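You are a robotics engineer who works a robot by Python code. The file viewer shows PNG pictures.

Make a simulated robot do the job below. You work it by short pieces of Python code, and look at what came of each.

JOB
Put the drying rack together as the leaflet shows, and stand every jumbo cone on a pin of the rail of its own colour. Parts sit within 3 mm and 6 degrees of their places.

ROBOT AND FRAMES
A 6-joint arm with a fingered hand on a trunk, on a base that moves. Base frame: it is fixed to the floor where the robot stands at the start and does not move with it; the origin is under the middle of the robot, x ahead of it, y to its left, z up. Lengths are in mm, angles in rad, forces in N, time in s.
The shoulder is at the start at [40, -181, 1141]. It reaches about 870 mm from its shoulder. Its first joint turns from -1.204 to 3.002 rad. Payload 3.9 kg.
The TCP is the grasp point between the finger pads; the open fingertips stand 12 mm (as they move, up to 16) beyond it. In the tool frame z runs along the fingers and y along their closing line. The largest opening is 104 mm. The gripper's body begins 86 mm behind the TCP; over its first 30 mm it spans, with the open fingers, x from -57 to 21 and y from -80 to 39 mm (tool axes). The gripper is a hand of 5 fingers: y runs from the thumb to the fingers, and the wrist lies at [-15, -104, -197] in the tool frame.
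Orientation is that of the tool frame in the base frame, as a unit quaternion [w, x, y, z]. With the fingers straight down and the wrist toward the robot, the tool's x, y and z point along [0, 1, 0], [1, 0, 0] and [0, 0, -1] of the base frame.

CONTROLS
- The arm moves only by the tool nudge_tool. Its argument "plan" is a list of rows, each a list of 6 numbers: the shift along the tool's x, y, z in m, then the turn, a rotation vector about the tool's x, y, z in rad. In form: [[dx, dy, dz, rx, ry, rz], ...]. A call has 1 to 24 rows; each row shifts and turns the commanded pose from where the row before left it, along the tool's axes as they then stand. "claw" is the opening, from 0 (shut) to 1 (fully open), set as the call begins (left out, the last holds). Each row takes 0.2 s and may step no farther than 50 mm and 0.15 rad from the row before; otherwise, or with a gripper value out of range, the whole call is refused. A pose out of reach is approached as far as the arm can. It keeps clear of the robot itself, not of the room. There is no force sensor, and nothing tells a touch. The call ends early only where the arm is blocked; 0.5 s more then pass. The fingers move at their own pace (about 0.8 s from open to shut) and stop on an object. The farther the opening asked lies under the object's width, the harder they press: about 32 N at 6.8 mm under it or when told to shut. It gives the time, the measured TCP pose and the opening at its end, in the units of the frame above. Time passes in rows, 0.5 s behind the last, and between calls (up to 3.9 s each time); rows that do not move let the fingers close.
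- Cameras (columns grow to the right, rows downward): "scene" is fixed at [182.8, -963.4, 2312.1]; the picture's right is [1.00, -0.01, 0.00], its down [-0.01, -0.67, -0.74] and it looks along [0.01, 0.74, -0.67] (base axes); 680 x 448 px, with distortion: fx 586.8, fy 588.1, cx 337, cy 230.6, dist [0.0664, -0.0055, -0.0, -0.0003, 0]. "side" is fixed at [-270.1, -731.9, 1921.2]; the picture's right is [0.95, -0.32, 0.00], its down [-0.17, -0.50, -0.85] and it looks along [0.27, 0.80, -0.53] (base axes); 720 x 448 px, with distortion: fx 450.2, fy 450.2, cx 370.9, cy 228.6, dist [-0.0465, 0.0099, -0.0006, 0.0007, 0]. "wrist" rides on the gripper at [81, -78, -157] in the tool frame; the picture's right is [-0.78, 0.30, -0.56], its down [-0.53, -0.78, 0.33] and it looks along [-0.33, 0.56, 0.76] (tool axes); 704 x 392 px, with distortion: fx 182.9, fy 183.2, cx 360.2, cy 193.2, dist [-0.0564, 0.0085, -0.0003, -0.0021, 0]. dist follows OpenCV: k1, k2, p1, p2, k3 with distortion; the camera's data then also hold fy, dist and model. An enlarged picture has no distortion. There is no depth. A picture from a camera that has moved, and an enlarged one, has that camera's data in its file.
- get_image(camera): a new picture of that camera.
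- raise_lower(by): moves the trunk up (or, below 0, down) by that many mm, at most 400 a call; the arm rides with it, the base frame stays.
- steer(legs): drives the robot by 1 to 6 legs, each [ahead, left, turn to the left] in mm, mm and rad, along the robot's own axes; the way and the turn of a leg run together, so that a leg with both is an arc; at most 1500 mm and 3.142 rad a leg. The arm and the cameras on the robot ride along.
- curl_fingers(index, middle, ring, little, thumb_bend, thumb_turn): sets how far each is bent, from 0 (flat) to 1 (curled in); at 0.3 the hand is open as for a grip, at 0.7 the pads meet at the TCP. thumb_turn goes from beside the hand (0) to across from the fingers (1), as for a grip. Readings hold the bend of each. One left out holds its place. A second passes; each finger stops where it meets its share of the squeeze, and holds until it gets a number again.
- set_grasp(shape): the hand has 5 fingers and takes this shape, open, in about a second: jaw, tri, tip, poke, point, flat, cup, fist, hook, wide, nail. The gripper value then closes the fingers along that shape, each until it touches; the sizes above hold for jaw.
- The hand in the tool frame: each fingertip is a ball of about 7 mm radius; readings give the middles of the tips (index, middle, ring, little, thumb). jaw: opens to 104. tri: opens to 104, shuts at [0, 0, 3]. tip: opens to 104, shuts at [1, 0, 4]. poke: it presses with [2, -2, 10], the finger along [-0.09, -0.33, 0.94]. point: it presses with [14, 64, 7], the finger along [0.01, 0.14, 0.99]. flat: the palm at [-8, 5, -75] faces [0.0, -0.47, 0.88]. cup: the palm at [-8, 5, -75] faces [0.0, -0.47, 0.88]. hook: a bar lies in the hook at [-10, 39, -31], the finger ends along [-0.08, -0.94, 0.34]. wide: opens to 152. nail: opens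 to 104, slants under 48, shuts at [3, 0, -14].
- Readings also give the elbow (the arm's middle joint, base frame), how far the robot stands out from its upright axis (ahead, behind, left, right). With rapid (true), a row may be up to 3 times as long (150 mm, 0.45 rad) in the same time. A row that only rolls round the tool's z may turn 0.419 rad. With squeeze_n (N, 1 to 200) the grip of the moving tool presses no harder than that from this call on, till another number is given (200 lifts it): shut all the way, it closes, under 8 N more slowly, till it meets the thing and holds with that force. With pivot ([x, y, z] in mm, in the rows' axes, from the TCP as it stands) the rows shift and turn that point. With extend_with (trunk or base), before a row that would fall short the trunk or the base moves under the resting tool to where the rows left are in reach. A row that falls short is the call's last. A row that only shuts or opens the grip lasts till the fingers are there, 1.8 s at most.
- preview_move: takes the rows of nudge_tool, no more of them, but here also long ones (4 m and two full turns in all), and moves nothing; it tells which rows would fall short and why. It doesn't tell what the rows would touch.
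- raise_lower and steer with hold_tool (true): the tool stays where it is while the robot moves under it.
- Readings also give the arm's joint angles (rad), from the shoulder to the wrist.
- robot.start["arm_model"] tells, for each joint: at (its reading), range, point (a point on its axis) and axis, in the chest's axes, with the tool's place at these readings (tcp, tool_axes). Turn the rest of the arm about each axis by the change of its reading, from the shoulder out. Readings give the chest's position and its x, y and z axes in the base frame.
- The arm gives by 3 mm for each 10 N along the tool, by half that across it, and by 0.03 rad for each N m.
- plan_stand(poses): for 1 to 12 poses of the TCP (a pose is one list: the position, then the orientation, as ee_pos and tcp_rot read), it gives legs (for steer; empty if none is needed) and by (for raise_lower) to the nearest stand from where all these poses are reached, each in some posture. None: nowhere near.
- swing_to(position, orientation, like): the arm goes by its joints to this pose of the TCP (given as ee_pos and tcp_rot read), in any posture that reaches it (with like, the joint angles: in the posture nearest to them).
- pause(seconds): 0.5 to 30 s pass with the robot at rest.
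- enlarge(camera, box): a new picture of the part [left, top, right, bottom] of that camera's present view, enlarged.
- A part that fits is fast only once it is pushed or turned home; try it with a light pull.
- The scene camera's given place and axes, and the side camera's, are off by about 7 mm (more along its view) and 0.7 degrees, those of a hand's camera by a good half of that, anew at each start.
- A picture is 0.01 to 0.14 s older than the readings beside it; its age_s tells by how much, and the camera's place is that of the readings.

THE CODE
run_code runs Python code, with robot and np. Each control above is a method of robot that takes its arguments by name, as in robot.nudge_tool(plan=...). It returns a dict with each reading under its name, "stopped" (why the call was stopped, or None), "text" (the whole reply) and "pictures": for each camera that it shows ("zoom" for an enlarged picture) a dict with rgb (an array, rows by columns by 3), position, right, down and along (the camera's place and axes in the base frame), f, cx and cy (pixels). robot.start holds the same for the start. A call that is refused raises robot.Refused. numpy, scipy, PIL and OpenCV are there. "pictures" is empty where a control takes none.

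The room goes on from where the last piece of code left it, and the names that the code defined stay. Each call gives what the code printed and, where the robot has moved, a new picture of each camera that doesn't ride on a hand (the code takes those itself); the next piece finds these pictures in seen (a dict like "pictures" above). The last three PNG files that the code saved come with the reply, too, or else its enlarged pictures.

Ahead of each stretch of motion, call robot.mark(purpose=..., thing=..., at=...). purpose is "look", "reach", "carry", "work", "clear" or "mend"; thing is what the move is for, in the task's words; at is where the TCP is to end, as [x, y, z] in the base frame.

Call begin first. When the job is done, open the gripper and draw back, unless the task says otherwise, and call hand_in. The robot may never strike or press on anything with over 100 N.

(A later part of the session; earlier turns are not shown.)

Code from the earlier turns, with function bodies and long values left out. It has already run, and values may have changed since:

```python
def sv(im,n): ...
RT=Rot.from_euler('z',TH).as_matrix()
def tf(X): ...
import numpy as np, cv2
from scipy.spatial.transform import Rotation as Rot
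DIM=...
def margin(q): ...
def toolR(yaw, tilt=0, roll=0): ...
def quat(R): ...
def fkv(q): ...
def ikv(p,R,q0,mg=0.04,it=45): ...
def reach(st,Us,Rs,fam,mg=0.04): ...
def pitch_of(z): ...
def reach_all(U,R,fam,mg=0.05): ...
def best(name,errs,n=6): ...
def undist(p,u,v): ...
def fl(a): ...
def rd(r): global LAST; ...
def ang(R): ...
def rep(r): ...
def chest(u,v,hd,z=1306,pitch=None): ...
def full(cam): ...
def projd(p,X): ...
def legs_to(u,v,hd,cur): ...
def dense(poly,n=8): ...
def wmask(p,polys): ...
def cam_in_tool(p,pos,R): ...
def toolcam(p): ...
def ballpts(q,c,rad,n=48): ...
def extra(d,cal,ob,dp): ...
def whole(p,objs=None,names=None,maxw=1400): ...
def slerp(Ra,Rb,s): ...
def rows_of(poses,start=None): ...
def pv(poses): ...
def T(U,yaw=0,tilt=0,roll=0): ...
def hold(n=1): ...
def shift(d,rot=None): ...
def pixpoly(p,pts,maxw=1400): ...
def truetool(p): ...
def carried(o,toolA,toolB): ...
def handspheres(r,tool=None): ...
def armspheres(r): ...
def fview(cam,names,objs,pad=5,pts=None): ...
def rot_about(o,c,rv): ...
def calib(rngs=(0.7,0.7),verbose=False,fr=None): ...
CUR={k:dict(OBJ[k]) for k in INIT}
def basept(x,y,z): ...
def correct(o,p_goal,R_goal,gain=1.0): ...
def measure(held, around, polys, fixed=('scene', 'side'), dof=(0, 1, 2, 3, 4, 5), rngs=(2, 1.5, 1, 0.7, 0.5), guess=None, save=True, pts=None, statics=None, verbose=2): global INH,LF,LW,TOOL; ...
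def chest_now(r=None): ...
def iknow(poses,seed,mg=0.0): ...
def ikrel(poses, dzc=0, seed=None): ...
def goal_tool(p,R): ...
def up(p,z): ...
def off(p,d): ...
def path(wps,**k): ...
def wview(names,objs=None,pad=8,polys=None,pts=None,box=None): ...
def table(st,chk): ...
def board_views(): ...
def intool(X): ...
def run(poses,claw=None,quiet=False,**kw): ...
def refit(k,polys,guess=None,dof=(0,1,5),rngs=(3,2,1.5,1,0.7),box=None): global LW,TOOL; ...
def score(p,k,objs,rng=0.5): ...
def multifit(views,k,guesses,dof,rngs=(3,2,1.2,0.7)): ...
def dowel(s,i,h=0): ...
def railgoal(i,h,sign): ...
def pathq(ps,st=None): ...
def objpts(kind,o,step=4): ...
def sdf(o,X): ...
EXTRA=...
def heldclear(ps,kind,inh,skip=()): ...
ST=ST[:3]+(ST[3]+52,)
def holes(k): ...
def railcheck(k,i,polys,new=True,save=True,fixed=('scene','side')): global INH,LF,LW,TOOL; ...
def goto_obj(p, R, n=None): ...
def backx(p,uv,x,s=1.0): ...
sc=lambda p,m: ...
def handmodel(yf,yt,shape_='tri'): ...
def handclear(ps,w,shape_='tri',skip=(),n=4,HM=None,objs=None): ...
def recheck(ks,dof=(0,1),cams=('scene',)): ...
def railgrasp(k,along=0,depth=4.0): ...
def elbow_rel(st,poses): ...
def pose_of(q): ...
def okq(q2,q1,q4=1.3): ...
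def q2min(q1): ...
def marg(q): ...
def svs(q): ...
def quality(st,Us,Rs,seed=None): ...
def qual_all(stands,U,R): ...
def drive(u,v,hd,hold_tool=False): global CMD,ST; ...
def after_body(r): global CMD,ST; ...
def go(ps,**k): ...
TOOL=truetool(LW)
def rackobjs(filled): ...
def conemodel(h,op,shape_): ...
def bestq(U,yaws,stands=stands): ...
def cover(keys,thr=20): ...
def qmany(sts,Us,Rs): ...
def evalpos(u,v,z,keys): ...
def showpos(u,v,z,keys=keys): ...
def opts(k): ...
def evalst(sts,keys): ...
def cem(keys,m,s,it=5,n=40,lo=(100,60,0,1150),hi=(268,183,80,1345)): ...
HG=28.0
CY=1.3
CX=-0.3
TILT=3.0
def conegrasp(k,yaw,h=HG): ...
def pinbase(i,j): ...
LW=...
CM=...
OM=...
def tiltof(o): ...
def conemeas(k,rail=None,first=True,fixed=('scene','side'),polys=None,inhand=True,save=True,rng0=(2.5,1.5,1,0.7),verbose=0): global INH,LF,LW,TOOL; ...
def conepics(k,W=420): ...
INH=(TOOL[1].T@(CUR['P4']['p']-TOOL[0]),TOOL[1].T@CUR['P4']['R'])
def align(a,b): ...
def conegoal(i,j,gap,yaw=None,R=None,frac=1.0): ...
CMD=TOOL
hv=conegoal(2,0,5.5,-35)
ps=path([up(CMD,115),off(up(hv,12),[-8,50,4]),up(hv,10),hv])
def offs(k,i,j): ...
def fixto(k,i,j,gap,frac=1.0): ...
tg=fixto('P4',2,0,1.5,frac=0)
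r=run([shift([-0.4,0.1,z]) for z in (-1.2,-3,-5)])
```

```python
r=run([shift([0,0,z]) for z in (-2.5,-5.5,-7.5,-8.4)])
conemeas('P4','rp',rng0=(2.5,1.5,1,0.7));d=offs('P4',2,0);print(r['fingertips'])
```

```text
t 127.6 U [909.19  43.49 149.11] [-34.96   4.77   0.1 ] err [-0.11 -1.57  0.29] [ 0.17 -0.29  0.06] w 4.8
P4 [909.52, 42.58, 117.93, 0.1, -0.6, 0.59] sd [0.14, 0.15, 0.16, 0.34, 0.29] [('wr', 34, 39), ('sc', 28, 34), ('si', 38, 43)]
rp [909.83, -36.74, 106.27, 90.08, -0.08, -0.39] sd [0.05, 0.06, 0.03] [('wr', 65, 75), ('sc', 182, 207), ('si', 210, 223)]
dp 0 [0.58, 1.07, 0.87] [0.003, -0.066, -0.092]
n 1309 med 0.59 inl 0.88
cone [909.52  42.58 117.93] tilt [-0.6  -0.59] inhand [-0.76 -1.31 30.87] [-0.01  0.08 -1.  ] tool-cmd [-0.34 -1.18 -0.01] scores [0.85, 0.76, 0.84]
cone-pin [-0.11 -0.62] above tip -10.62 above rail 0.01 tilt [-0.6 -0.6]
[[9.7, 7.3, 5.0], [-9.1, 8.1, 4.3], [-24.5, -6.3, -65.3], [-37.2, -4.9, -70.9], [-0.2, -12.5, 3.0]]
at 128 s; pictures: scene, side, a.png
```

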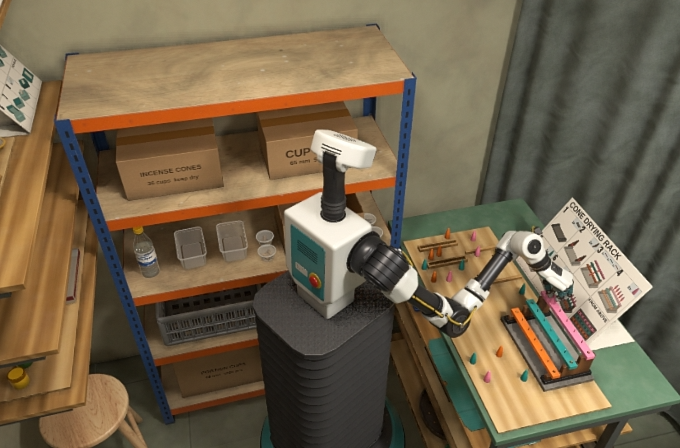

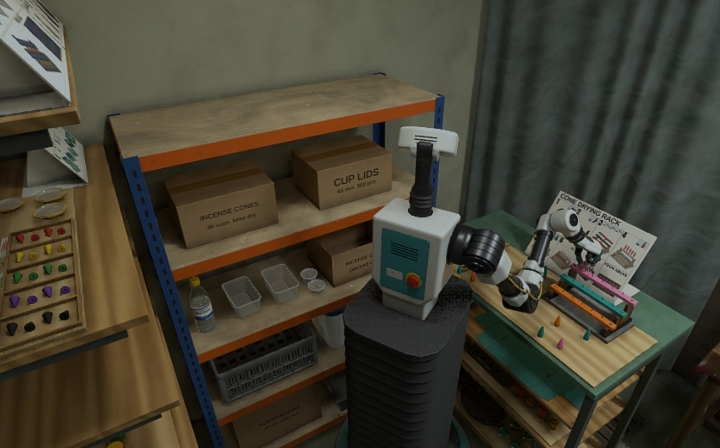

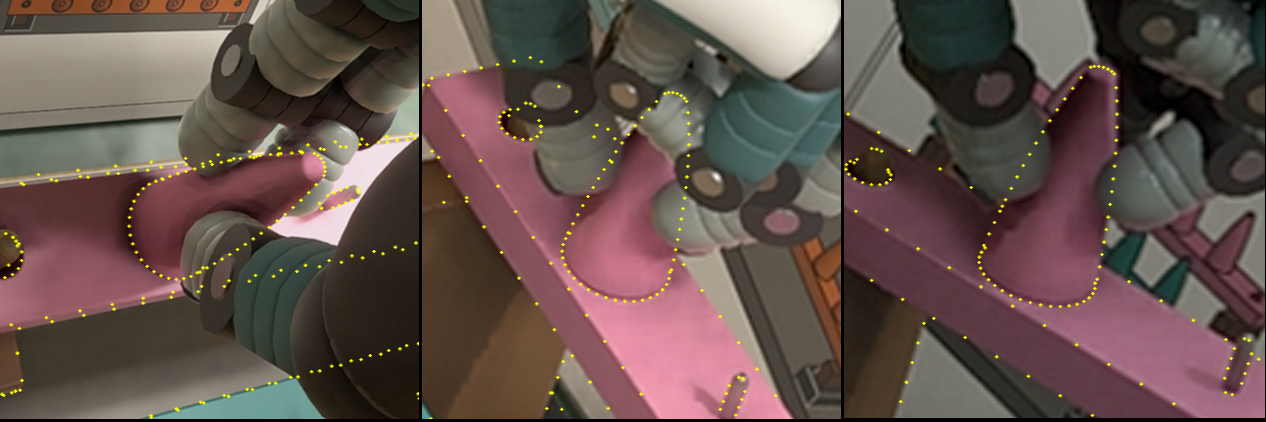

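```python
def yawtable(k,st=None,ys=range(-60,101,10),w=27):
    st=st or ST;U=tf(CUR[k]['p']);ys=list(ys)
    Q=qmany([st],[[U[0],U[1],z] for y in ys for z in (31,60,100)],[toolR(y,3,0) for y in ys for z in range(3)]).reshape(-1,3)
    out=[]
    for y,q in zip(ys,Q):
        G_=conegrasp(k,y);c=handclear([up(G_,z) for z in (0,12,25,45)],w,skip=(k,'board'),n=1)[0];out.append(f"{y}:{q.min():.0f}/{c[1][0]:.0f}")
    print(k,' '.join(out))
def pintable(i,j,st=None,ys=range(-70,21,10),w=17):
    st=st or ST;U=tf(pinbase(i,j));ys=list(ys)
    Q=qmany([st],[[U[0],U[1],U[2]+z] for y in ys for z in (31,60,95)],[toolR(y,3,0) for y in ys for z in range(3)]).reshape(-1,3)
    out=[]
    for y,q in zip(ys,Q):
        R=toolR(y,TILT,0);G_=(pinbase(i,j)+[0,0,HG]-R@[CX,CY,3.5],R);c=handclear([up(G_,z) for z in (0,12,25,45)],w,skip=(['ro','rt','rp'][i],'board'),n=1)[0];out.append(f"{y}:{q.min():.0f}/{c[1][0]:.0f}")
    print('pin',i,j,' '.join(out))
def armclear(ps,st=None):
    st=st or ST;q,e,s,m=quality(st,[tf(p) for p,R in ps],[R for p,R in ps]);cp,cR=chest(*st);_,_,P,_=fkv(q);P=P@cR.T+cp;out={}
    rads=[75,70,62,55,62,55];X=[];Rr=[]
    for a in range(1,5):
        for s_ in np.linspace(0,1,6): X.append(P[:,a]*(1-s_)+P[:,a+1]*s_);Rr.append(np.full(len(P),rads[a]*(1-s_)+rads[a+1]*s_))
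    X=np.vstack(X);Rr=np.concatenate(Rr)
    for k,o in {**CUR,**EXTRA}.items(): out[k]=round(float((sdf(o,X)-Rr).min()))
    return sorted(out.items(),key=lambda x:x[1])[:2]
for k in ('P1','P2','P3','P5'): yawtable(k)
for j in range(1,5): pintable(2,j)
```

```text
P1 -60:-50/32 -50:-50/34 -40:-50/34 -30:-50/33 -20:-50/34 -10:-50/37 0:-27/36 10:-43/37 20:-44/38 30:-27/40 40:-3/39 50:26/36 60:57/33 70:41/30 80:-31/30 90:-26/30 100:-50/31
P2 -60:-50/5 -50:-50/5 -40:-41/5 -30:-52/5 -20:-65/5 -10:-80/7 0:-79/9 10:-76/8 20:-57/8 30:-31/8 40:3/8 50:40/8 60:78/8 70:94/8 80:82/8 90:67/8 100:47/8
P3 -60:-50/27 -50:-50/22 -40:-50/17 -30:-50/11 -20:-50/7 -10:-50/6 0:-50/7 10:-50/11 20:-50/17 30:-50/23 40:-50/28 50:-184/30 60:-113/32 70:-46/35 80:10/35 90:54/32 100:22/28
P5 -60:-28/24 -50:-46/29 -40:-44/35 -30:-50/41 -20:-50/47 -10:-50/52 0:-50/56 10:-50/52 20:-50/48 30:-50/45 40:-50/41 50:-50/37 60:-50/34 70:-50/31 80:-50/30 90:-50/30 100:-50/27
pin 2 1 -70:-8/2 -60:15/6 -50:46/11 -40:76/15 -30:75/19 -20:67/22 -10:59/23 0:53/20 10:48/17 20:44/14
pin 2 2 -70:-7/33 -60:15/38 -50:47/43 -40:71/46 -30:62/45 -20:54/43 -10:45/42 0:37/42 10:28/42 20:21/43
pin 2 3 -70:-4/49 -60:23/49 -50:61/49 -40:58/46 -30:49/45 -20:38/43 -10:23/43 0:-7/42 10:-23/42 20:-37/43
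pin 2 4 -70:6/20 -60:44/20 -50:55/20 -40:45/21 -30:31/22 -20:0/24 -10:-46/26 0:-50/28 10:-50/30 20:-50/30
at 128 s; pictures: none, as the robot has not moved
```

```python
def yawdp(Us,y0,y1,st=None,tgt=55):
    st=st or ST;lo,hi=min(y0,y1)-20,max(y0,y1)+10;ys=np.arange(np.floor(lo/5)*5,hi+1,5.)
    Q=qmany([st],[U for U in Us for y in ys],[toolR(y,3,0) for U in Us for y in ys]).reshape(len(Us),-1)
    pen=np.maximum(0,tgt-Q)**2*0.25+np.maximum(0,22-Q)**2*10;ds=np.maximum(np.linalg.norm(np.diff(Us,axis=0),axis=1),8)/40
    C=(ys-y0)**2*50+pen[0];bk=[]
    for i in range(1,len(Us)):
        M=C[:,None]+(ys[:,None]-ys[None])**2/ds[i-1];bk.append(M.argmin(0));C=M.min(0)+pen[i]
    j=(C+(ys-y1)**2*50).argmin();o=[j]
    for b in bk[::-1]: j=b[j];o.append(j)
    Y=ys[o[::-1]];Y[0]=y0;Y[-1]=y1
    for _ in range(2): Y[1:-1]=0.25*Y[:-2]+0.5*Y[1:-1]+0.25*Y[2:]
    return Y
def route(start,vias,goal,st=None,step=35,blend=22,**kw):
    # vias: table-frame points; the hand turns between the first and the last via
    vias=[np.array(v,float) for v in vias];Us=[vias[0]]
    for a,b in zip(vias[:-1],vias[1:]):
        n=max(1,int(round(np.linalg.norm(b-a)/step)));Us+=[a+(b-a)*(i+1)/n for i in range(n)]
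    a0,a1=ang(start[1]),ang(goal[1]);Y=yawdp(np.array(Us),a0[0],a1[0],st);s=np.linspace(0,1,len(Us))
    wps=[T(U,y,a0[1]+(a1[1]-a0[1])*f,a0[2]+(a1[2]-a0[2])*f) for U,y,f in zip(Us,Y,s)]
    wps[0]=(wps[0][0],start[1]);wps[-1]=(wps[-1][0],goal[1])
    return path(wps+[goal],start=start,blend=blend,**kw)
def densep(ps,start,n=3):
    P=[start]+ps;return [(a[0]+(b[0]-a[0])*f,slerp(a[1],b[1],f)) for a,b in zip(P[:-1],P[1:]) for f in (np.arange(n)+1)/n]
def vet(ps,start,w,held=None,skip=(),st=None,inh=None):
    D=densep(ps,start);print(pathq(ps,st),'arm',armclear(ps,st));hc=handclear(D,w,skip=tuple(skip)+((held,) if held else ()),n=3);print(' hand',[(k,v[0],round(v[1]/3,1)) for k,v in hc],end=' ')
    if held: print('held',[(k,v[0],round(v[1]/3,1)) for k,v in heldclear(D,'cone',inh or INH,skip=(held,'board'))[:3]],end='')
    print();print(' ',[tuple(int(round(x)) for x in np.r_[tf(p[0]),ang(p[1])[0]]) for p in ps])
def plan_reach(k,yaw,start=None,lift=40,gate=(-40,40,6),top=72,st=None,pre=9):
    start=start or CMD;G_=conegrasp(k,yaw);a=tf(start[0])+[0,0,lift];b=tf(G_[0])+[0,0,top]
    vias=[a]+([a+np.array(gate)] if gate is not None else [])+[b]
    return G_,route(start,vias,up(G_,pre),st)
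G,ps=plan_reach('P2',60)
vet(ps,CMD,27,skip=('P4',));print(pv(ps))
```

```text
n=20 err 0 sv 86 margin 0.11 q4 1.27..1.84 maxdq 0.11 arm [('board', 91), ('T4', 96)]
 hand [('P2', 8.9, 19.7), ('b2', 17.5, 19.7), ('rp', 19.6, 0.0)] 
  [(909, 45, 160, -35), (909, 45, 178, -35), (902, 53, 188, -33), (886, 68, 192, -29), (871, 88, 193, -23), (866, 114, 186, -16), (864, 143, 178, -8), (861, 171, 170, 0), (858, 198, 162, 7), (856, 226, 154, 15), (853, 253, 146, 23), (850, 281, 138, 31), (847, 311, 129, 39), (844, 343, 120, 47), (841, 371, 112, 53), (839, 391, 105, 58), (839, 399, 89, 60), (839, 400, 64, 60), (839, 400, 48, 60), (839, 400, 40, 60)]
every row is in reach
fingertips at the last pose, as now bent (base frame): [[721.0, 586.0, 843.0], [739.0, 581.0, 843.0], [749.0, 561.0, 912.0], [760.0, 557.0, 918.0], [724.0, 565.0, 843.0]]
at 128 s; pictures: scene, side
```

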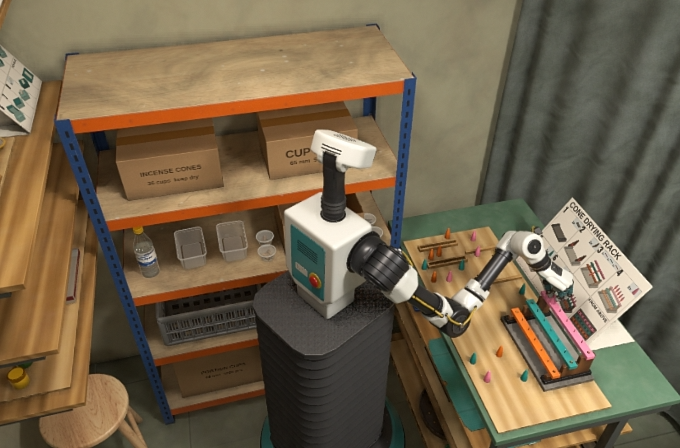

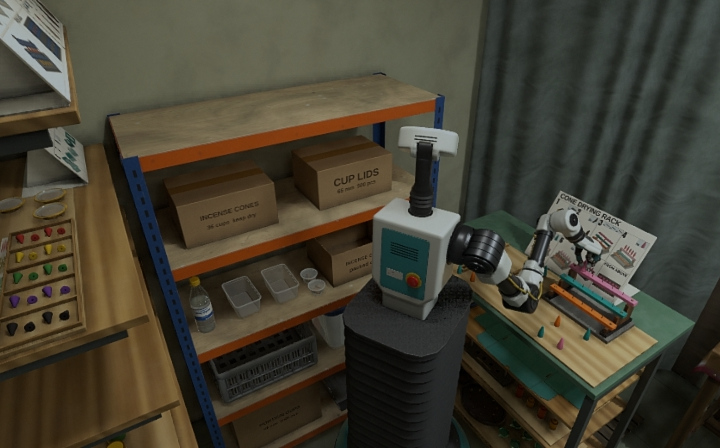

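```python
PLACED={}
def release(k,i,j,claw=0.21):
    global CMD
    robot.mark(purpose='clear',thing=NAME[k[0]],at=fl(up(CMD,40)[0]))
    r=run(hold(1),claw=claw,quiet=True)
    conemeas(k,['ro','rt','rp'][i],inhand=False,rng0=(1.5,1,0.7),polys=CM[:1]+OM);d=offs(k,i,j);PLACED[k]=(i,j);CMD=TOOL;return d
NAME={'P':'pink cone','T':'teal cone','O':'orange cone'}
def reach(k,yaw,w=22,**kw):
    global G
    G,ps=plan_reach(k,yaw,**kw);vet(ps[1:],ps[0],w)
    robot.mark(purpose='reach',thing=NAME[k[0]],at=fl(G[0]))
    r=go(ps);return look_pick(k,yaw)
def look_pick(k,yaw):
    global G
    old=CUR[k]['p'].copy();refit(k,OM,dof=(0,1));G=conegrasp(k,yaw);e=RT.T@(TOOL[0]-G[0])
    print('moved',RT.T@(CUR[k]['p']-old),'score',round(score(LW,k,CUR),2),'tool-G',e);sv(whole(LW,CUR,maxw=800),'b.png');return e
d=release('P4',2,0)
e=reach('P2',60)
```

```text
P4 [909.28, 42.51, 117.85, 0.11, 0.01, -0.26] sd [0.12, 0.13, 0.16, 0.33, 0.29] [('wr', 43, 49), ('sc', 40, 47), ('si', 49, 57)]
rp [909.81, -36.79, 106.27, 90.09, -0.08, -0.39] sd [0.05, 0.07, 0.03] [('wr', 70, 85), ('sc', 176, 201), ('si', 212, 222)]
dp 0 [1.89, 0.43, 1.65] [0.089, -0.075, 0.007]
n 1310 med 0.58 inl 0.87
cone [909.28  42.51 117.85] tilt [0.01 0.26] inhand [-0.68 -1.2  29.88] [ 0.    0.08 -1.  ] tool-cmd [-0.62 -1.31 -1.08] scores [0.84, 0.83, 0.79]
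cone-pin [-0.34 -0.65] above tip -10.71 above rail -0.07 tilt [0.  0.3]
n=19 err 0 sv 85 margin 0.11 q4 1.27..1.85 maxdq 0.11 arm [('board', 91), ('T4', 98)]
 hand [('P2', 6.7, 18.7), ('P4', 8.5, 0.0), ('b2', 17.3, 18.7)] 
  [(908, 44, 177, -35), (901, 51, 187, -33), (886, 67, 191, -29), (870, 87, 192, -23), (866, 112, 186, -16), (863, 142, 177, -8), (860, 170, 169, -1), (858, 197, 161, 7), (855, 225, 154, 15), (853, 253, 145, 23), (850, 284, 137, 31), (846, 316, 127, 39), (843, 349, 118, 46), (841, 374, 111, 53), (839, 392, 105, 58), (839, 399, 89, 60), (839, 400, 64, 60), (839, 400, 48, 60), (839, 400, 40, 60)]
t 133.5 U [839.15 397.62  39.51] [59.85  3.13  0.01] err [ 0.63 -2.26 -0.92] [ 0.12 -0.06 -0.15] w 22.4
P2 [839.55, 401.1, 0.0, 0.0, 0.0, 0.0] sd [0.13, 0.08] [('wr', 57, 61)]
n 61 med 0.42 inl 0.93
tool [838.59 397.85  38.55] [59.83  3.11  0.04] vs cmd [ 0.07 -2.03 -1.88]
moved [0.03 0.09 0.  ] score 0.92 tool-G [ 0.04 -2.12  7.12]
at 134 s; pictures: scene, side, a.png, b.png
```

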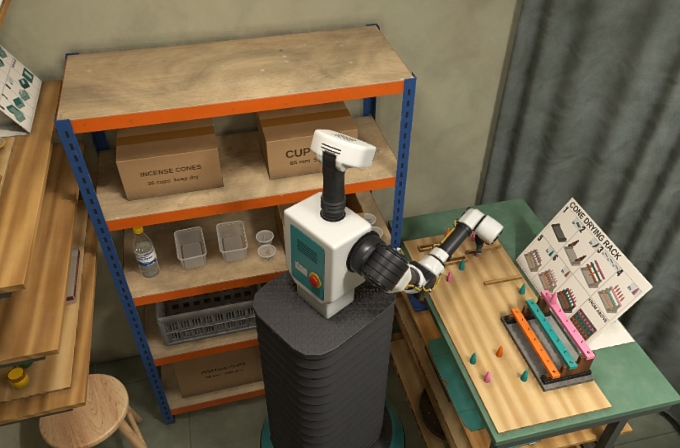

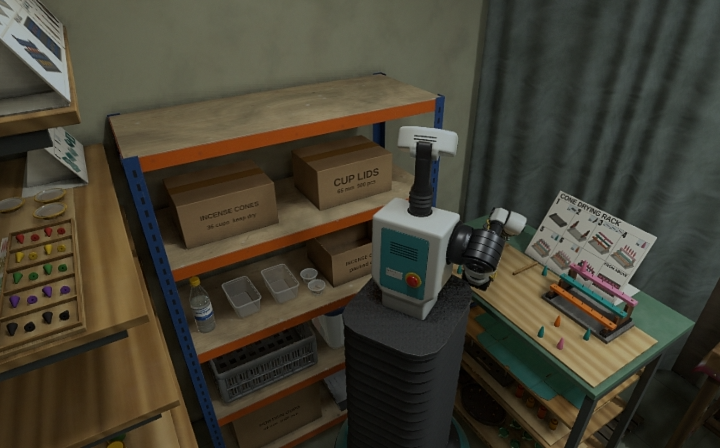

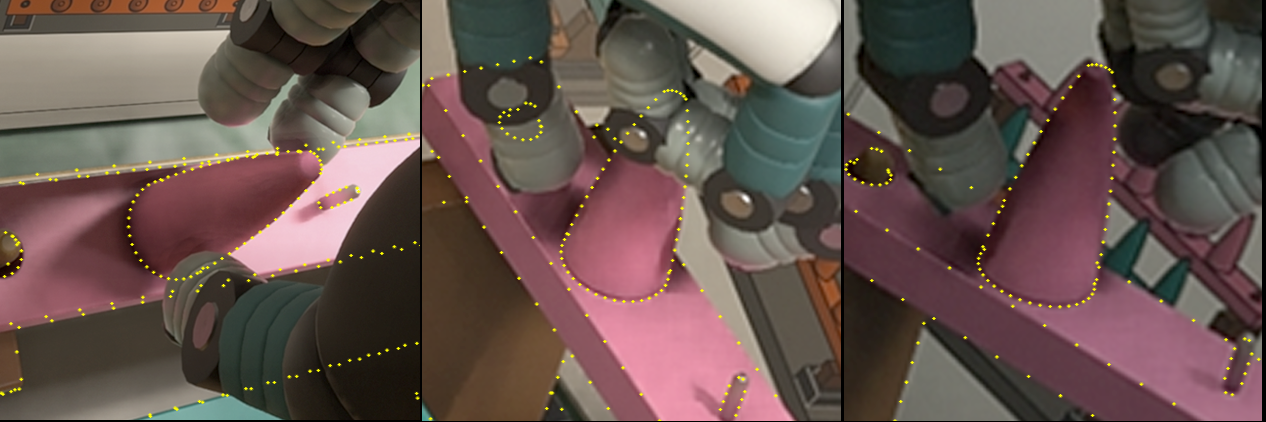

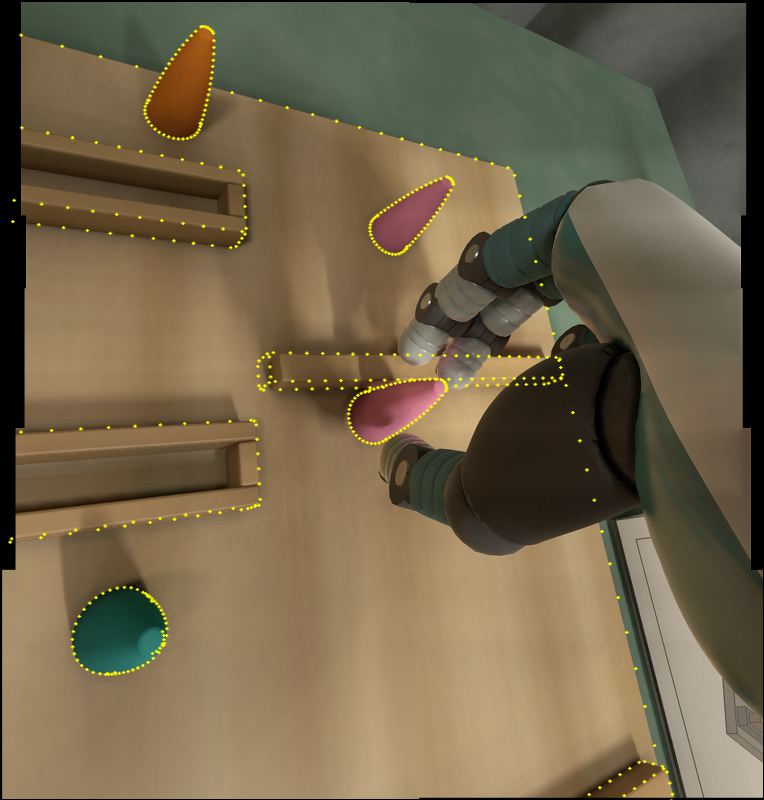

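```python
CX=-0.6
def grab(k,yaw,fixed=('scene','side')):
    global INH,CMD,G
    G=conegrasp(k,yaw);tg=(CMD[0]+G[0]-TOOL[0],CMD[1])
    r=run([up(tg,3.2),tg],quiet=True);e=look_pick(k,yaw)
    if np.linalg.norm(e[:2])>1.6 or abs(e[2])>2.5: print('NOT CENTRED');return False
    r=run(hold(1),claw=0,squeeze_n=7);print(r['fingertips'][:2],r['fingertips'][4])
    INH=(TOOL[1].T@(CUR[k]['p']-TOOL[0]),TOOL[1].T@CUR[k]['R']);conemeas(k,fixed=fixed);CMD=TOOL;return True
def plan_carry(k,i,j,yaw,lift=66,gate=(-42,42,26),over=13,st=None,gap=6.0,start=None,extra=()):
    start=start or CMD;hv=conegoal(i,j,gap,yaw);h=tf(hv[0]);a=tf(start[0])+[0,0,lift]
    ps=route(start,[a]+list(extra)+([h+np.array(gate)] if gate is not None else [])+[h+[0,0,over]],hv,st);vet(ps[1:],ps[0],6,held=k,st=st);return hv,ps
ok=grab('P2',60)
if ok: hv,ps=plan_carry('P2',2,1,-35);print(pv(ps))
```

```text
P2 [839.75, 401.17, 0.0, 0.0, 0.0, 0.0] sd [0.13, 0.09] [('wr', 51, 55)]
n 55 med 0.5 inl 0.93
tool [838.35 401.52  32.79] [59.79  3.02 -0.07] vs cmd [ 0.13 -0.63 -0.52]
moved [0.19 0.07 0.  ] score 0.89 tool-G [-0.13  1.33  1.36]
t 135.4 U [839.2  401.82  31.71] [59.85  3.13  0.01] err [ 0.98 -0.33 -1.6 ] [ 0.12 -0.06 -0.15] w 6.8
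[[9.2, 7.0, 3.5], [-7.9, 9.7, 3.9]] [-0.4, -12.2, 1.7]
P2 [840.03, 401.5, 1.0, 0.02, -1.53, -0.55] sd [0.29, 0.24, 0.51, 0.34, 0.46] [('wr', 37, 39), ('sc', 19, 20)]
n 59 med 0.59 inl 0.95
cone [840.03 401.5    1.  ] tilt [-1.53  0.55] inhand [-1.49 -0.84 31.7 ] [ 0.03  0.05 -1.  ] tool-cmd [ 0.06 -0.61 -0.61] scores [0.92, 0.85, 0]
n=18 err 0 sv 71 margin 0.11 q4 1.32..1.92 maxdq 0.12 arm [('T4', 86), ('board', 87)]
 hand [('P4', 16.4, 14.3), ('rp', 24.7, 17.7), ('b2', 28.5, 0.0)] held [('b2', 9.2, 0.0), ('rp', 9.5, 17.7), ('P4', 12.7, 14.7)]
  [(838, 402, 68, 60), (839, 399, 91, 60), (840, 384, 103, 56), (842, 357, 111, 51), (845, 320, 120, 43), (848, 283, 130, 35), (851, 251, 138, 28), (853, 223, 146, 20), (855, 194, 153, 12), (858, 161, 162, 4), (861, 125, 172, -4), (864, 91, 180, -12), (866, 63, 188, -19), (873, 41, 190, -25), (890, 23, 185, -30), (904, 9, 181, -34), (909, 4, 173, -35), (909, 4, 166, -35)]
every row is in reach
fingertips at the last pose, as now bent (base frame): [[896.0, 214.0, 971.0], [892.0, 198.0, 971.0], [867.0, 188.0, 1031.0], [862.0, 178.0, 1037.0], [875.0, 213.0, 972.0]]
at 135 s; pictures: scene, side, b.png, a.png
```

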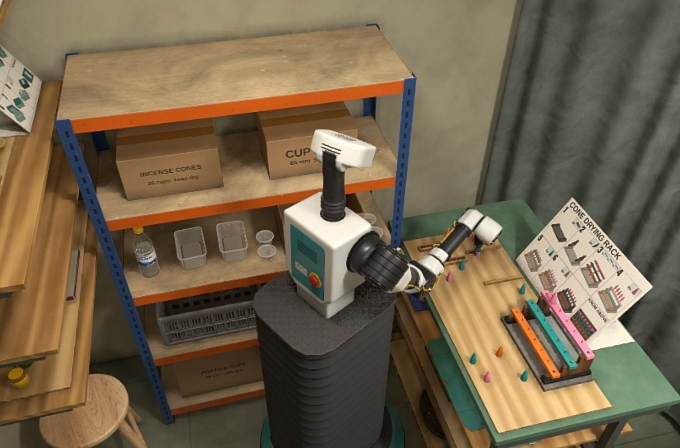

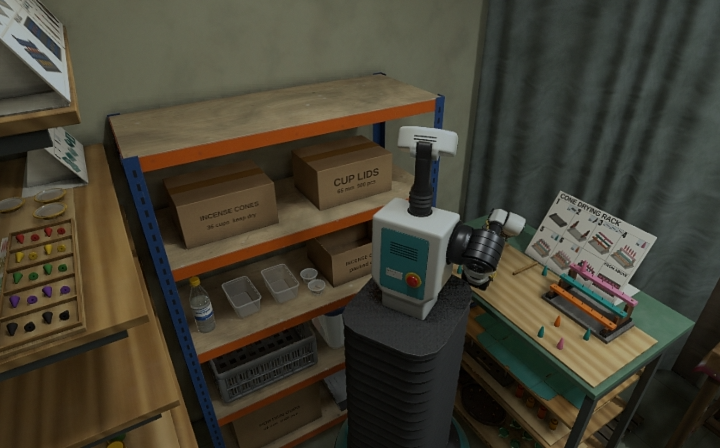

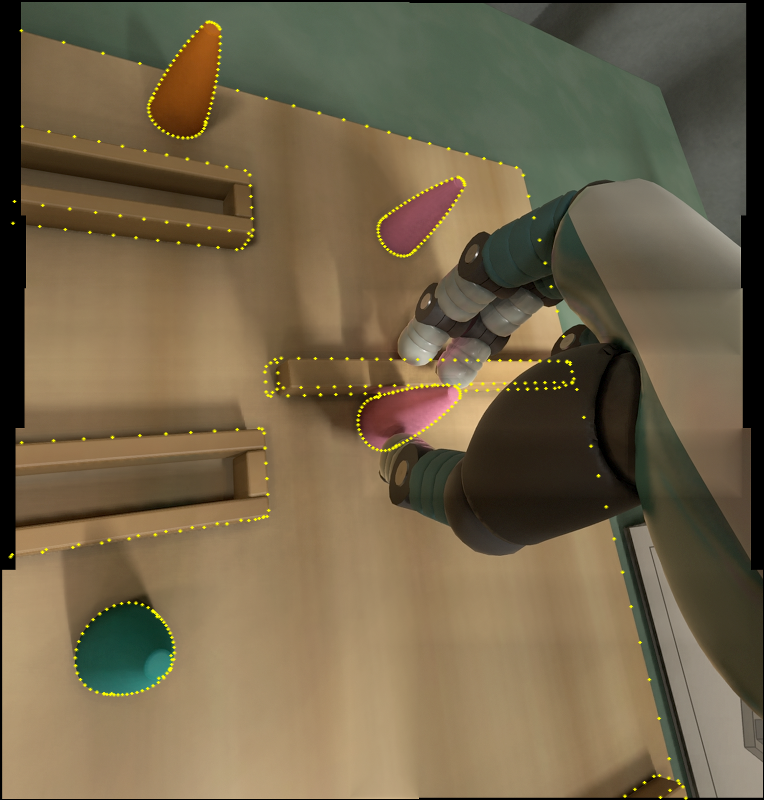

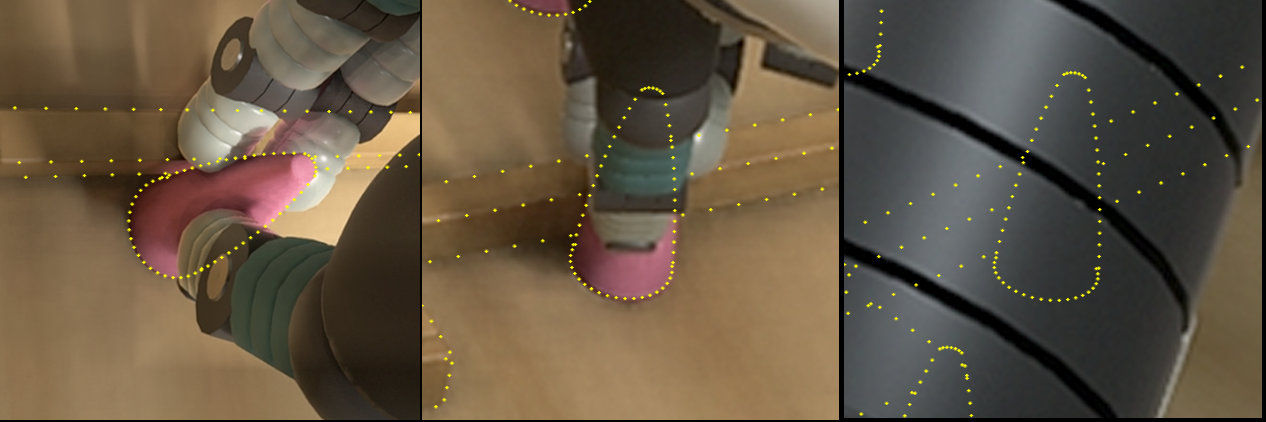

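```python
RAILS=['ro','rt','rp'];GAIN=0.78;LOG=[]
def carry(k,i,j,hv,ps):
    robot.mark(purpose='carry',thing=NAME[k[0]],at=fl(up(hv,-16)[0]))
    r=go(ps);conemeas(k,RAILS[i]);return offs(k,i,j)
def step(k,i,j,d,zs,gain=None,rng0=(2.0,1.2,0.7)):
    g_=GAIN if gain is None else gain;c=-g_*d[:2]
    r=run([shift([c[0],c[1],z]) for z in zs],quiet=True);conemeas(k,RAILS[i],rng0=rng0);d2=offs(k,i,j);LOG.append((np.r_[c,zs[-1]],d2-d));print('  cmd',LOG[-1][0],'got',LOG[-1][1]);return d2
def lineup(k,i,j,d,gap=1.3):
    robot.mark(purpose='work',thing=NAME[k[0]],at=fl(CMD[0]-RT@d))
    dz=gap+DIM['pH']-d[2];return step(k,i,j,d,(dz*0.55,dz))
d=carry('P2',2,1,hv,ps)
if np.linalg.norm(d[:2])<4 and 2.5<d[2]-DIM['pH']<9: d=lineup('P2',2,1,d)
```

```text
t 139.7 U [910.55   4.49 167.01] [-34.9    3.     1.57] err [1.06 0.38 0.77] [-0.1  -0.23  0.18] w 4.2
P2 [911.44, 3.95, 134.4, -94.6, 1.92, 0.45] sd [0.19, 0.16, 0.18, 0.38, 0.35] [('wr', 30, 39), ('sc', 32, 36), ('si', 32, 46)]
rp [909.81, -36.74, 106.27, 90.09, -0.08, -0.39] sd [0.05, 0.06, 0.03] [('wr', 84, 97), ('sc', 193, 219), ('si', 204, 215)]
dp 0 [1.08, 0.07, 0.21] [-0.068, -0.03, -0.037]
n 1424 med 0.64 inl 0.86
cone [911.44   3.95 134.4 ] tilt [-0.6  -1.88] inhand [-1.2  -0.08 31.96] [-0.01  0.06 -1.  ] tool-cmd [0.98 1.01 0.11] scores [0.62, 0.89, 0.63]
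cone-pin [1.78 0.73] above tip 5.89 above rail 16.53 tilt [-0.6 -1.9]
P2 [909.34, 3.39, 130.2, -94.59, 1.89, -0.46] sd [0.17, 0.15, 0.18, 0.4, 0.32] [('wr', 29, 40), ('sc', 29, 34), ('si', 35, 45)]
rp [909.81, -36.74, 106.27, 90.1, -0.08, -0.39] sd [0.05, 0.07, 0.03] [('wr', 83, 97), ('sc', 184, 210), ('si', 193, 208)]
dp 0 [0.35, 1.42, 0.44] [-0.093, -0.047, -0.068]
n 1415 med 0.72 inl 0.84
cone [909.34   3.39 130.2 ] tilt [ 0.3  -1.92] inhand [-1.49 -0.4  31.79] [ 0.    0.07 -1.  ] tool-cmd [0.65 1.11 0.36] scores [0.68, 0.76, 0.73]
cone-pin [-0.32  0.16] above tip 1.7 above rail 12.34 tilt [ 0.3 -1.9]
  cmd [-1.39 -0.57 -4.59] got [-2.09 -0.56 -4.2 ]
at 141 s; pictures: scene, side, a.png
```

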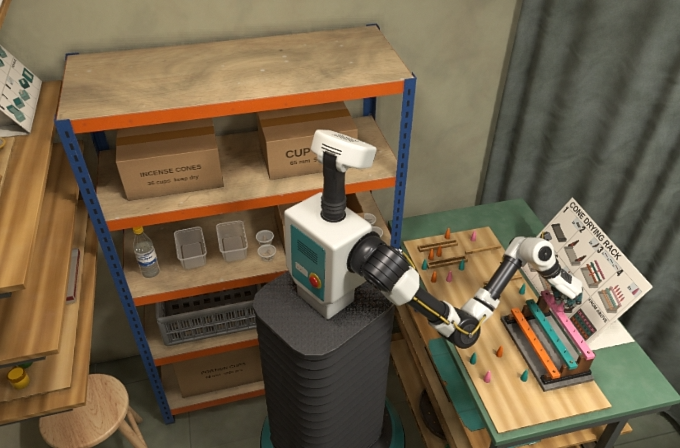

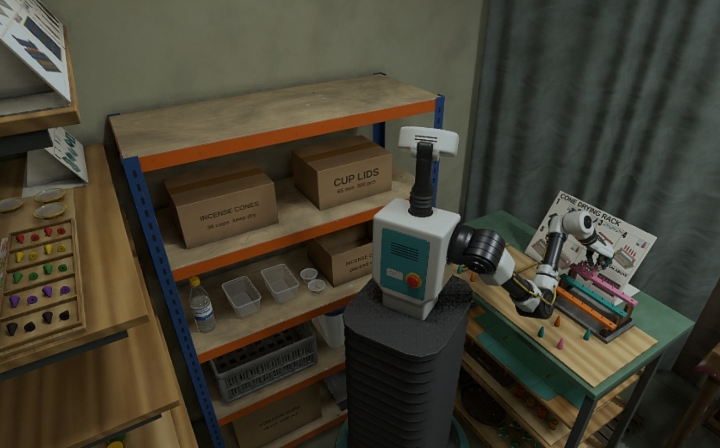

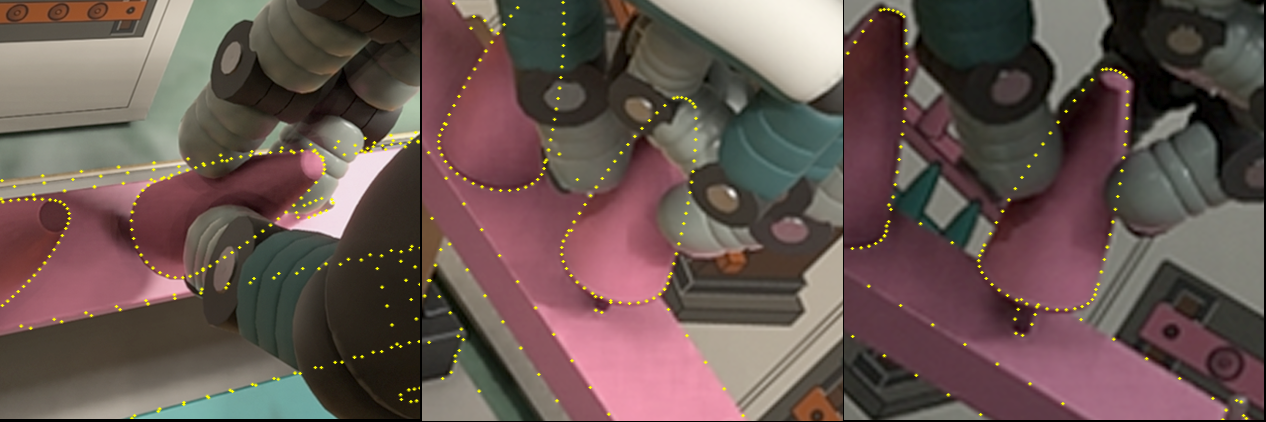

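```python
def insert(k,i,j,d):
    a=d[2]-DIM['pH'];z0=INH[0][2];dz=-(a+3.6)
    d=step(k,i,j,d,(dz*0.25,dz*0.6,dz),gain=0.6)
    if d[2]-DIM['pH']>-1.9 or np.linalg.norm(tiltof(CUR[k]))>5.5 or np.linalg.norm(d[:2])>1.8: print('NOT IN');return False,d
    dz=-(d[2]+0.7);d=step(k,i,j,d,(dz*0.3,dz*0.65,dz*0.9,dz),gain=0.4)
    return d[2]<0.8,d
ok,d=insert('P2',2,1,d);print(ok)
if ok:
    yawtable('P1',ys=range(45,80,5),w=22)
    G,ps=plan_reach('P1',62);vet(ps[1:],ps[0],22);print(pv(ps))
```

```text
P2 [910.41, 3.75, 125.3, -94.57, 2.19, -0.53] sd [0.17, 0.16, 0.18, 0.4, 0.32] [('wr', 33, 40), ('sc', 29, 33), ('si', 33, 45)]
rp [909.81, -36.74, 106.27, 90.1, -0.08, -0.39] sd [0.05, 0.06, 0.03] [('wr', 80, 92), ('sc', 182, 207), ('si', 192, 204)]
dp 0 [0.5, 0.86, 0.25] [-0.033, -0.146, -0.129]
n 1379 med 0.67 inl 0.86
cone [910.41   3.75 125.3 ] tilt [ 0.35 -2.22] inhand [-1.38 -0.49 31.84] [-0.    0.08 -1.  ] tool-cmd [1.55 1.39 0.81] scores [0.75, 0.76, 0.71]
cone-pin [0.75 0.52] above tip -3.21 above rail 7.43 tilt [ 0.3 -2.2]
  cmd [ 0.19 -0.1  -5.3 ] got [ 1.07  0.36 -4.9 ]
P2 [909.66, 2.03, 118.05, -94.57, 2.05, -0.65] sd [0.14, 0.14, 0.16, 0.36, 0.28] [('wr', 39, 40), ('sc', 28, 35), ('si', 41, 48)]
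rp [909.79, -37.08, 106.27, 90.1, -0.08, -0.39] sd [0.05, 0.06, 0.04] [('wr', 68, 89), ('sc', 172, 200), ('si', 187, 196)]
dp 0 [-0.16, -0.3, 1.67] [0.115, 0.032, -0.083]
n 1366 med 0.66 inl 0.86
cone [909.66   2.03 118.05] tilt [ 0.49 -2.09] inhand [-1.74 -0.34 32.29] [-0.    0.08 -1.  ] tool-cmd [1.12 0.32 2.14] scores [0.97, 0.77, 0.77]
cone-pin [ 0.02 -0.85] above tip -10.45 above rail 0.19 tilt [ 0.5 -2.1]
  cmd [-0.3  -0.21 -8.13] got [-0.74 -1.37 -7.25]
True
P1 45:11/39 50:26/38 55:43/36 60:57/35 65:50/34 70:41/34 75:28/33
n=20 err 0 sv 60 margin 0.09 q4 0.78..1.89 maxdq 0.14 arm [('T4', 87), ('board', 95)]
 hand [('P2', 6.3, 0.0), ('P1', 6.5, 19.7), ('P4', 19.5, 3.0)] 
  [(908, 4, 178, -35), (900, 11, 187, -33), (884, 27, 192, -29), (870, 51, 192, -24), (867, 81, 186, -19), (866, 122, 178, -12), (865, 163, 169, -5), (865, 202, 161, 3), (864, 240, 153, 11), (863, 273, 146, 19), (862, 306, 140, 27), (861, 343, 132, 34), (861, 382, 124, 42), (860, 419, 116, 50), (859, 448, 110, 56), (859, 470, 104, 60), (858, 479, 88, 62), (858, 480, 64, 62), (858, 480, 48, 62), (858, 480, 40, 62)]
every row is in reach
fingertips at the last pose, as now bent (base frame): [[722.0, 669.0, 844.0], [740.0, 667.0, 844.0], [751.0, 646.0, 912.0], [763.0, 642.0, 917.0], [726.0, 650.0, 844.0]]
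at 143 s; pictures: scene, side, a.png
```

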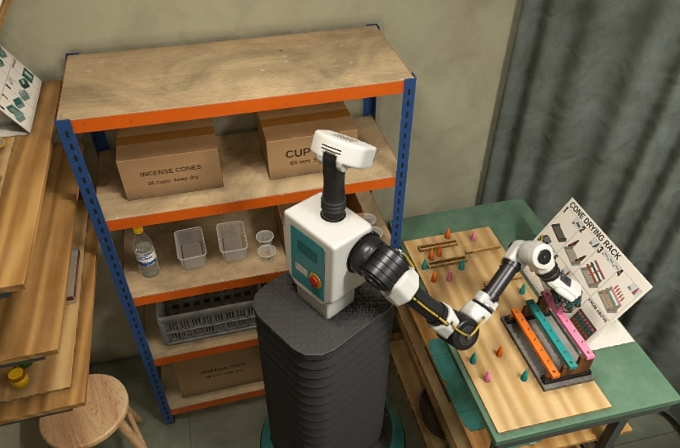

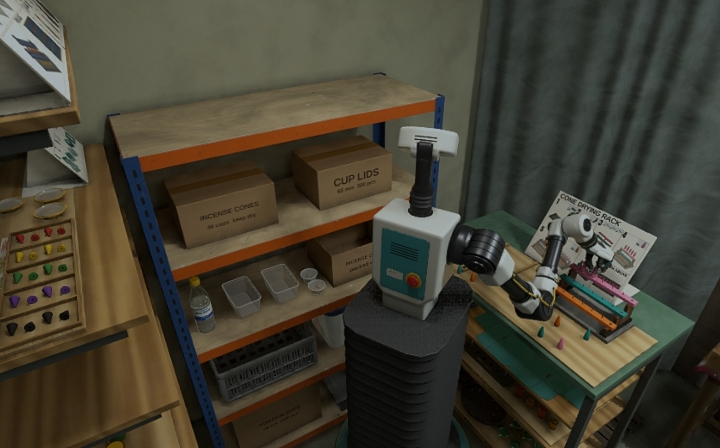

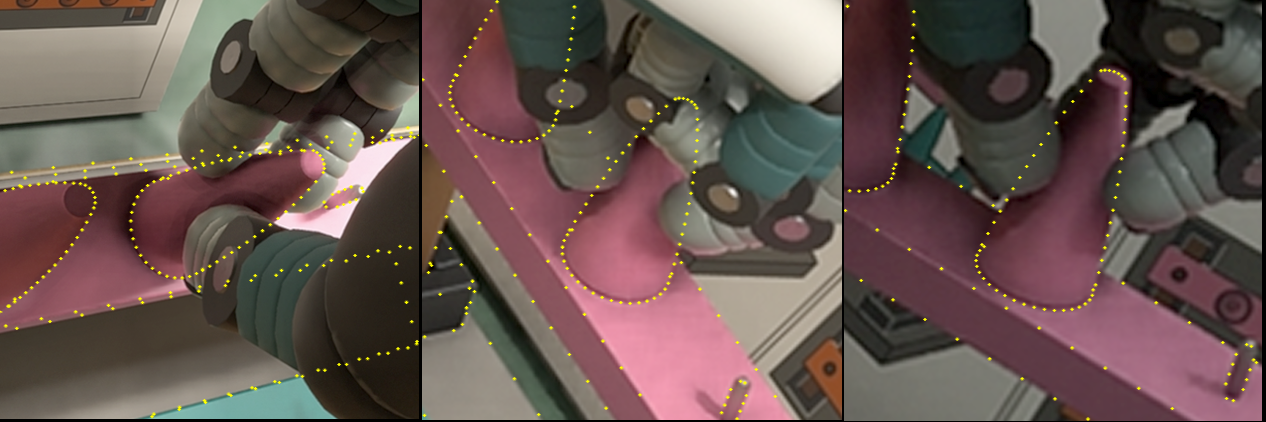

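```python
d=release('P2',2,1)
e=reach('P1',60)
if np.linalg.norm(e[:2])<4:
    G=conegrasp('P1',60)
    def grab(k,yaw,fixed=('scene','side')):
        global INH,CMD,G
        G=conegrasp(k,yaw);e=G[0]-TOOL[0];e[:2]*=GAIN;e[2]-=0.4;tg=(CMD[0]+e,CMD[1])
        r=run([up(tg,3.2),tg],quiet=True);e=look_pick(k,yaw)
        if np.linalg.norm(e[:2])>1.7 or abs(e[2])>2.5: print('NOT CENTRED');return False
        r=run(hold(1),claw=0,squeeze_n=7);print(r['fingertips'][:2],r['fingertips'][4])
        INH=(TOOL[1].T@(CUR[k]['p']-TOOL[0]),TOOL[1].T@CUR[k]['R']);conemeas(k,fixed=fixed);CMD=TOOL;return True
    ok=grab('P1',60,fixed=('scene',))
    if ok: hv,ps=plan_carry('P1',2,2,-38);print(pv(ps))
```

```text
P2 [909.75, 1.98, 117.74, -94.56, -0.34, 0.1] sd [0.12, 0.12, 0.15, 0.31, 0.27] [('wr', 44, 51), ('sc', 40, 46), ('si', 58, 61)]
rp [909.79, -36.89, 106.27, 90.1, -0.08, -0.39] sd [0.05, 0.06, 0.04] [('wr', 75, 99), ('sc', 174, 201), ('si', 180, 194)]
dp 0 [-0.1, 0.49, 1.38] [0.027, -0.058, -0.023]
n 1371 med 0.58 inl 0.87
cone [909.75   1.98 117.74] tilt [-0.07  0.34] inhand [-1.98  0.21 30.74] [ 0.03  0.05 -1.  ] tool-cmd [1.02 0.76 0.26] scores [0.76, 0.8, 0.92]
cone-pin [ 0.11 -1.1 ] above tip -10.76 above rail -0.12 tilt [-0.1  0.3]
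n=20 err 0 sv 63 margin 0.08 q4 0.79..1.88 maxdq 0.15 arm [('T4', 87), ('board', 96)]
 hand [('P1', 6.5, 19.7), ('P2', 7.9, 0.0), ('P4', 19.2, 3.0)] 
  [(909, 4, 178, -35), (901, 12, 188, -33), (884, 29, 192, -29), (870, 53, 192, -24), (868, 85, 186, -19), (867, 128, 177, -12), (866, 169, 168, -5), (865, 203, 161, 3), (864, 232, 155, 11), (864, 262, 149, 19), (863, 294, 142, 27), (862, 329, 135, 35), (861, 369, 127, 43), (860, 411, 118, 50), (859, 445, 111, 55), (859, 469, 104, 59), (858, 479, 89, 60), (858, 480, 65, 60), (858, 480, 48, 60), (858, 480, 40, 60)]
t 149.1 U [860.15 478.78  41.11] [59.73  2.96  0.33] err [ 1.73 -1.12  0.68] [ 0.14  0.31 -0.26] w 23.1
P1 [859.95, 481.21, 0.0, 0.0, 0.0, 0.0] sd [0.12, 0.08] [('wr', 57, 61)]
n 61 med 0.48 inl 0.93
tool [859.72 478.82  41.33] [59.83  3.04  0.17] vs cmd [ 1.3  -1.08  0.9 ]
moved [0.27 0.33 0.  ] score 0.84 tool-G [ 1.03 -1.41  9.9 ]
P1 [859.94, 481.2, 0.0, 0.0, 0.0, 0.0] sd [0.13, 0.08] [('wr', 52, 59)]
n 58 med 0.49 inl 0.9
tool [857.69 480.71  31.18] [59.87  2.99  0.19] vs cmd [ 0.07 -0.29  1.06]
moved [-0.01 -0.01  0.  ] score 0.86 tool-G [-0.99  0.49 -0.24]
t 151.2 U [858.54 479.36  31.01] [59.73  2.96  0.33] err [ 0.92 -1.64  0.88] [ 0.14  0.31 -0.26] w 5.7
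[[9.0, 8.8, 3.9], [-9.6, 7.5, 3.5]] [0.3, -11.6, 3.2]
P1 [857.98, 479.73, 1.1, -0.04, -0.35, -0.07] sd [0.28, 0.24, 0.49, 0.34, 0.43] [('wr', 35, 40), ('sc', 23, 27)]
n 67 med 0.44 inl 0.87
cone [857.98 479.73   1.1 ] tilt [-0.35  0.07] inhand [-0.36 -2.13 30.09] [ 0.01  0.05 -1.  ] tool-cmd [ 0.41 -0.64  1.13] scores [0.85, 0.85]
n=20 err 0 sv 63 margin 0.08 q4 0.87..1.92 maxdq 0.16 arm [('T4', 86), ('board', 91)]
 hand [('P2', 16.0, 16.3), ('rp', 22.7, 19.7), ('P4', 25.0, 14.0)] held [('rp', 9.5, 19.7), ('P2', 12.9, 16.7), ('P4', 27.5, 14.0)]
  [(858, 480, 65, 60), (858, 478, 88, 60), (858, 465, 100, 58), (859, 439, 105, 54), (860, 400, 113, 47), (861, 361, 121, 40), (861, 322, 128, 32), (862, 284, 136, 25), (863, 251, 142, 17), (864, 219, 149, 9), (864, 181, 156, 2), (865, 139, 164, -5), (866, 96, 173, -12), (867, 55, 181, -19), (868, 23, 187, -25), (875, 0, 188, -30), (892, -19, 183, -34), (906, -33, 179, -37), (910, -37, 171, -38), (910, -37, 165, -38)]
every row is in reach
fingertips at the last pose, as now bent (base frame): [[908.0, 173.0, 969.0], [900.0, 157.0, 969.0], [876.0, 149.0, 1029.0], [870.0, 140.0, 1035.0], [885.0, 173.0, 969.0]]
at 151 s; pictures: scene, side, b.png, a.png
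```

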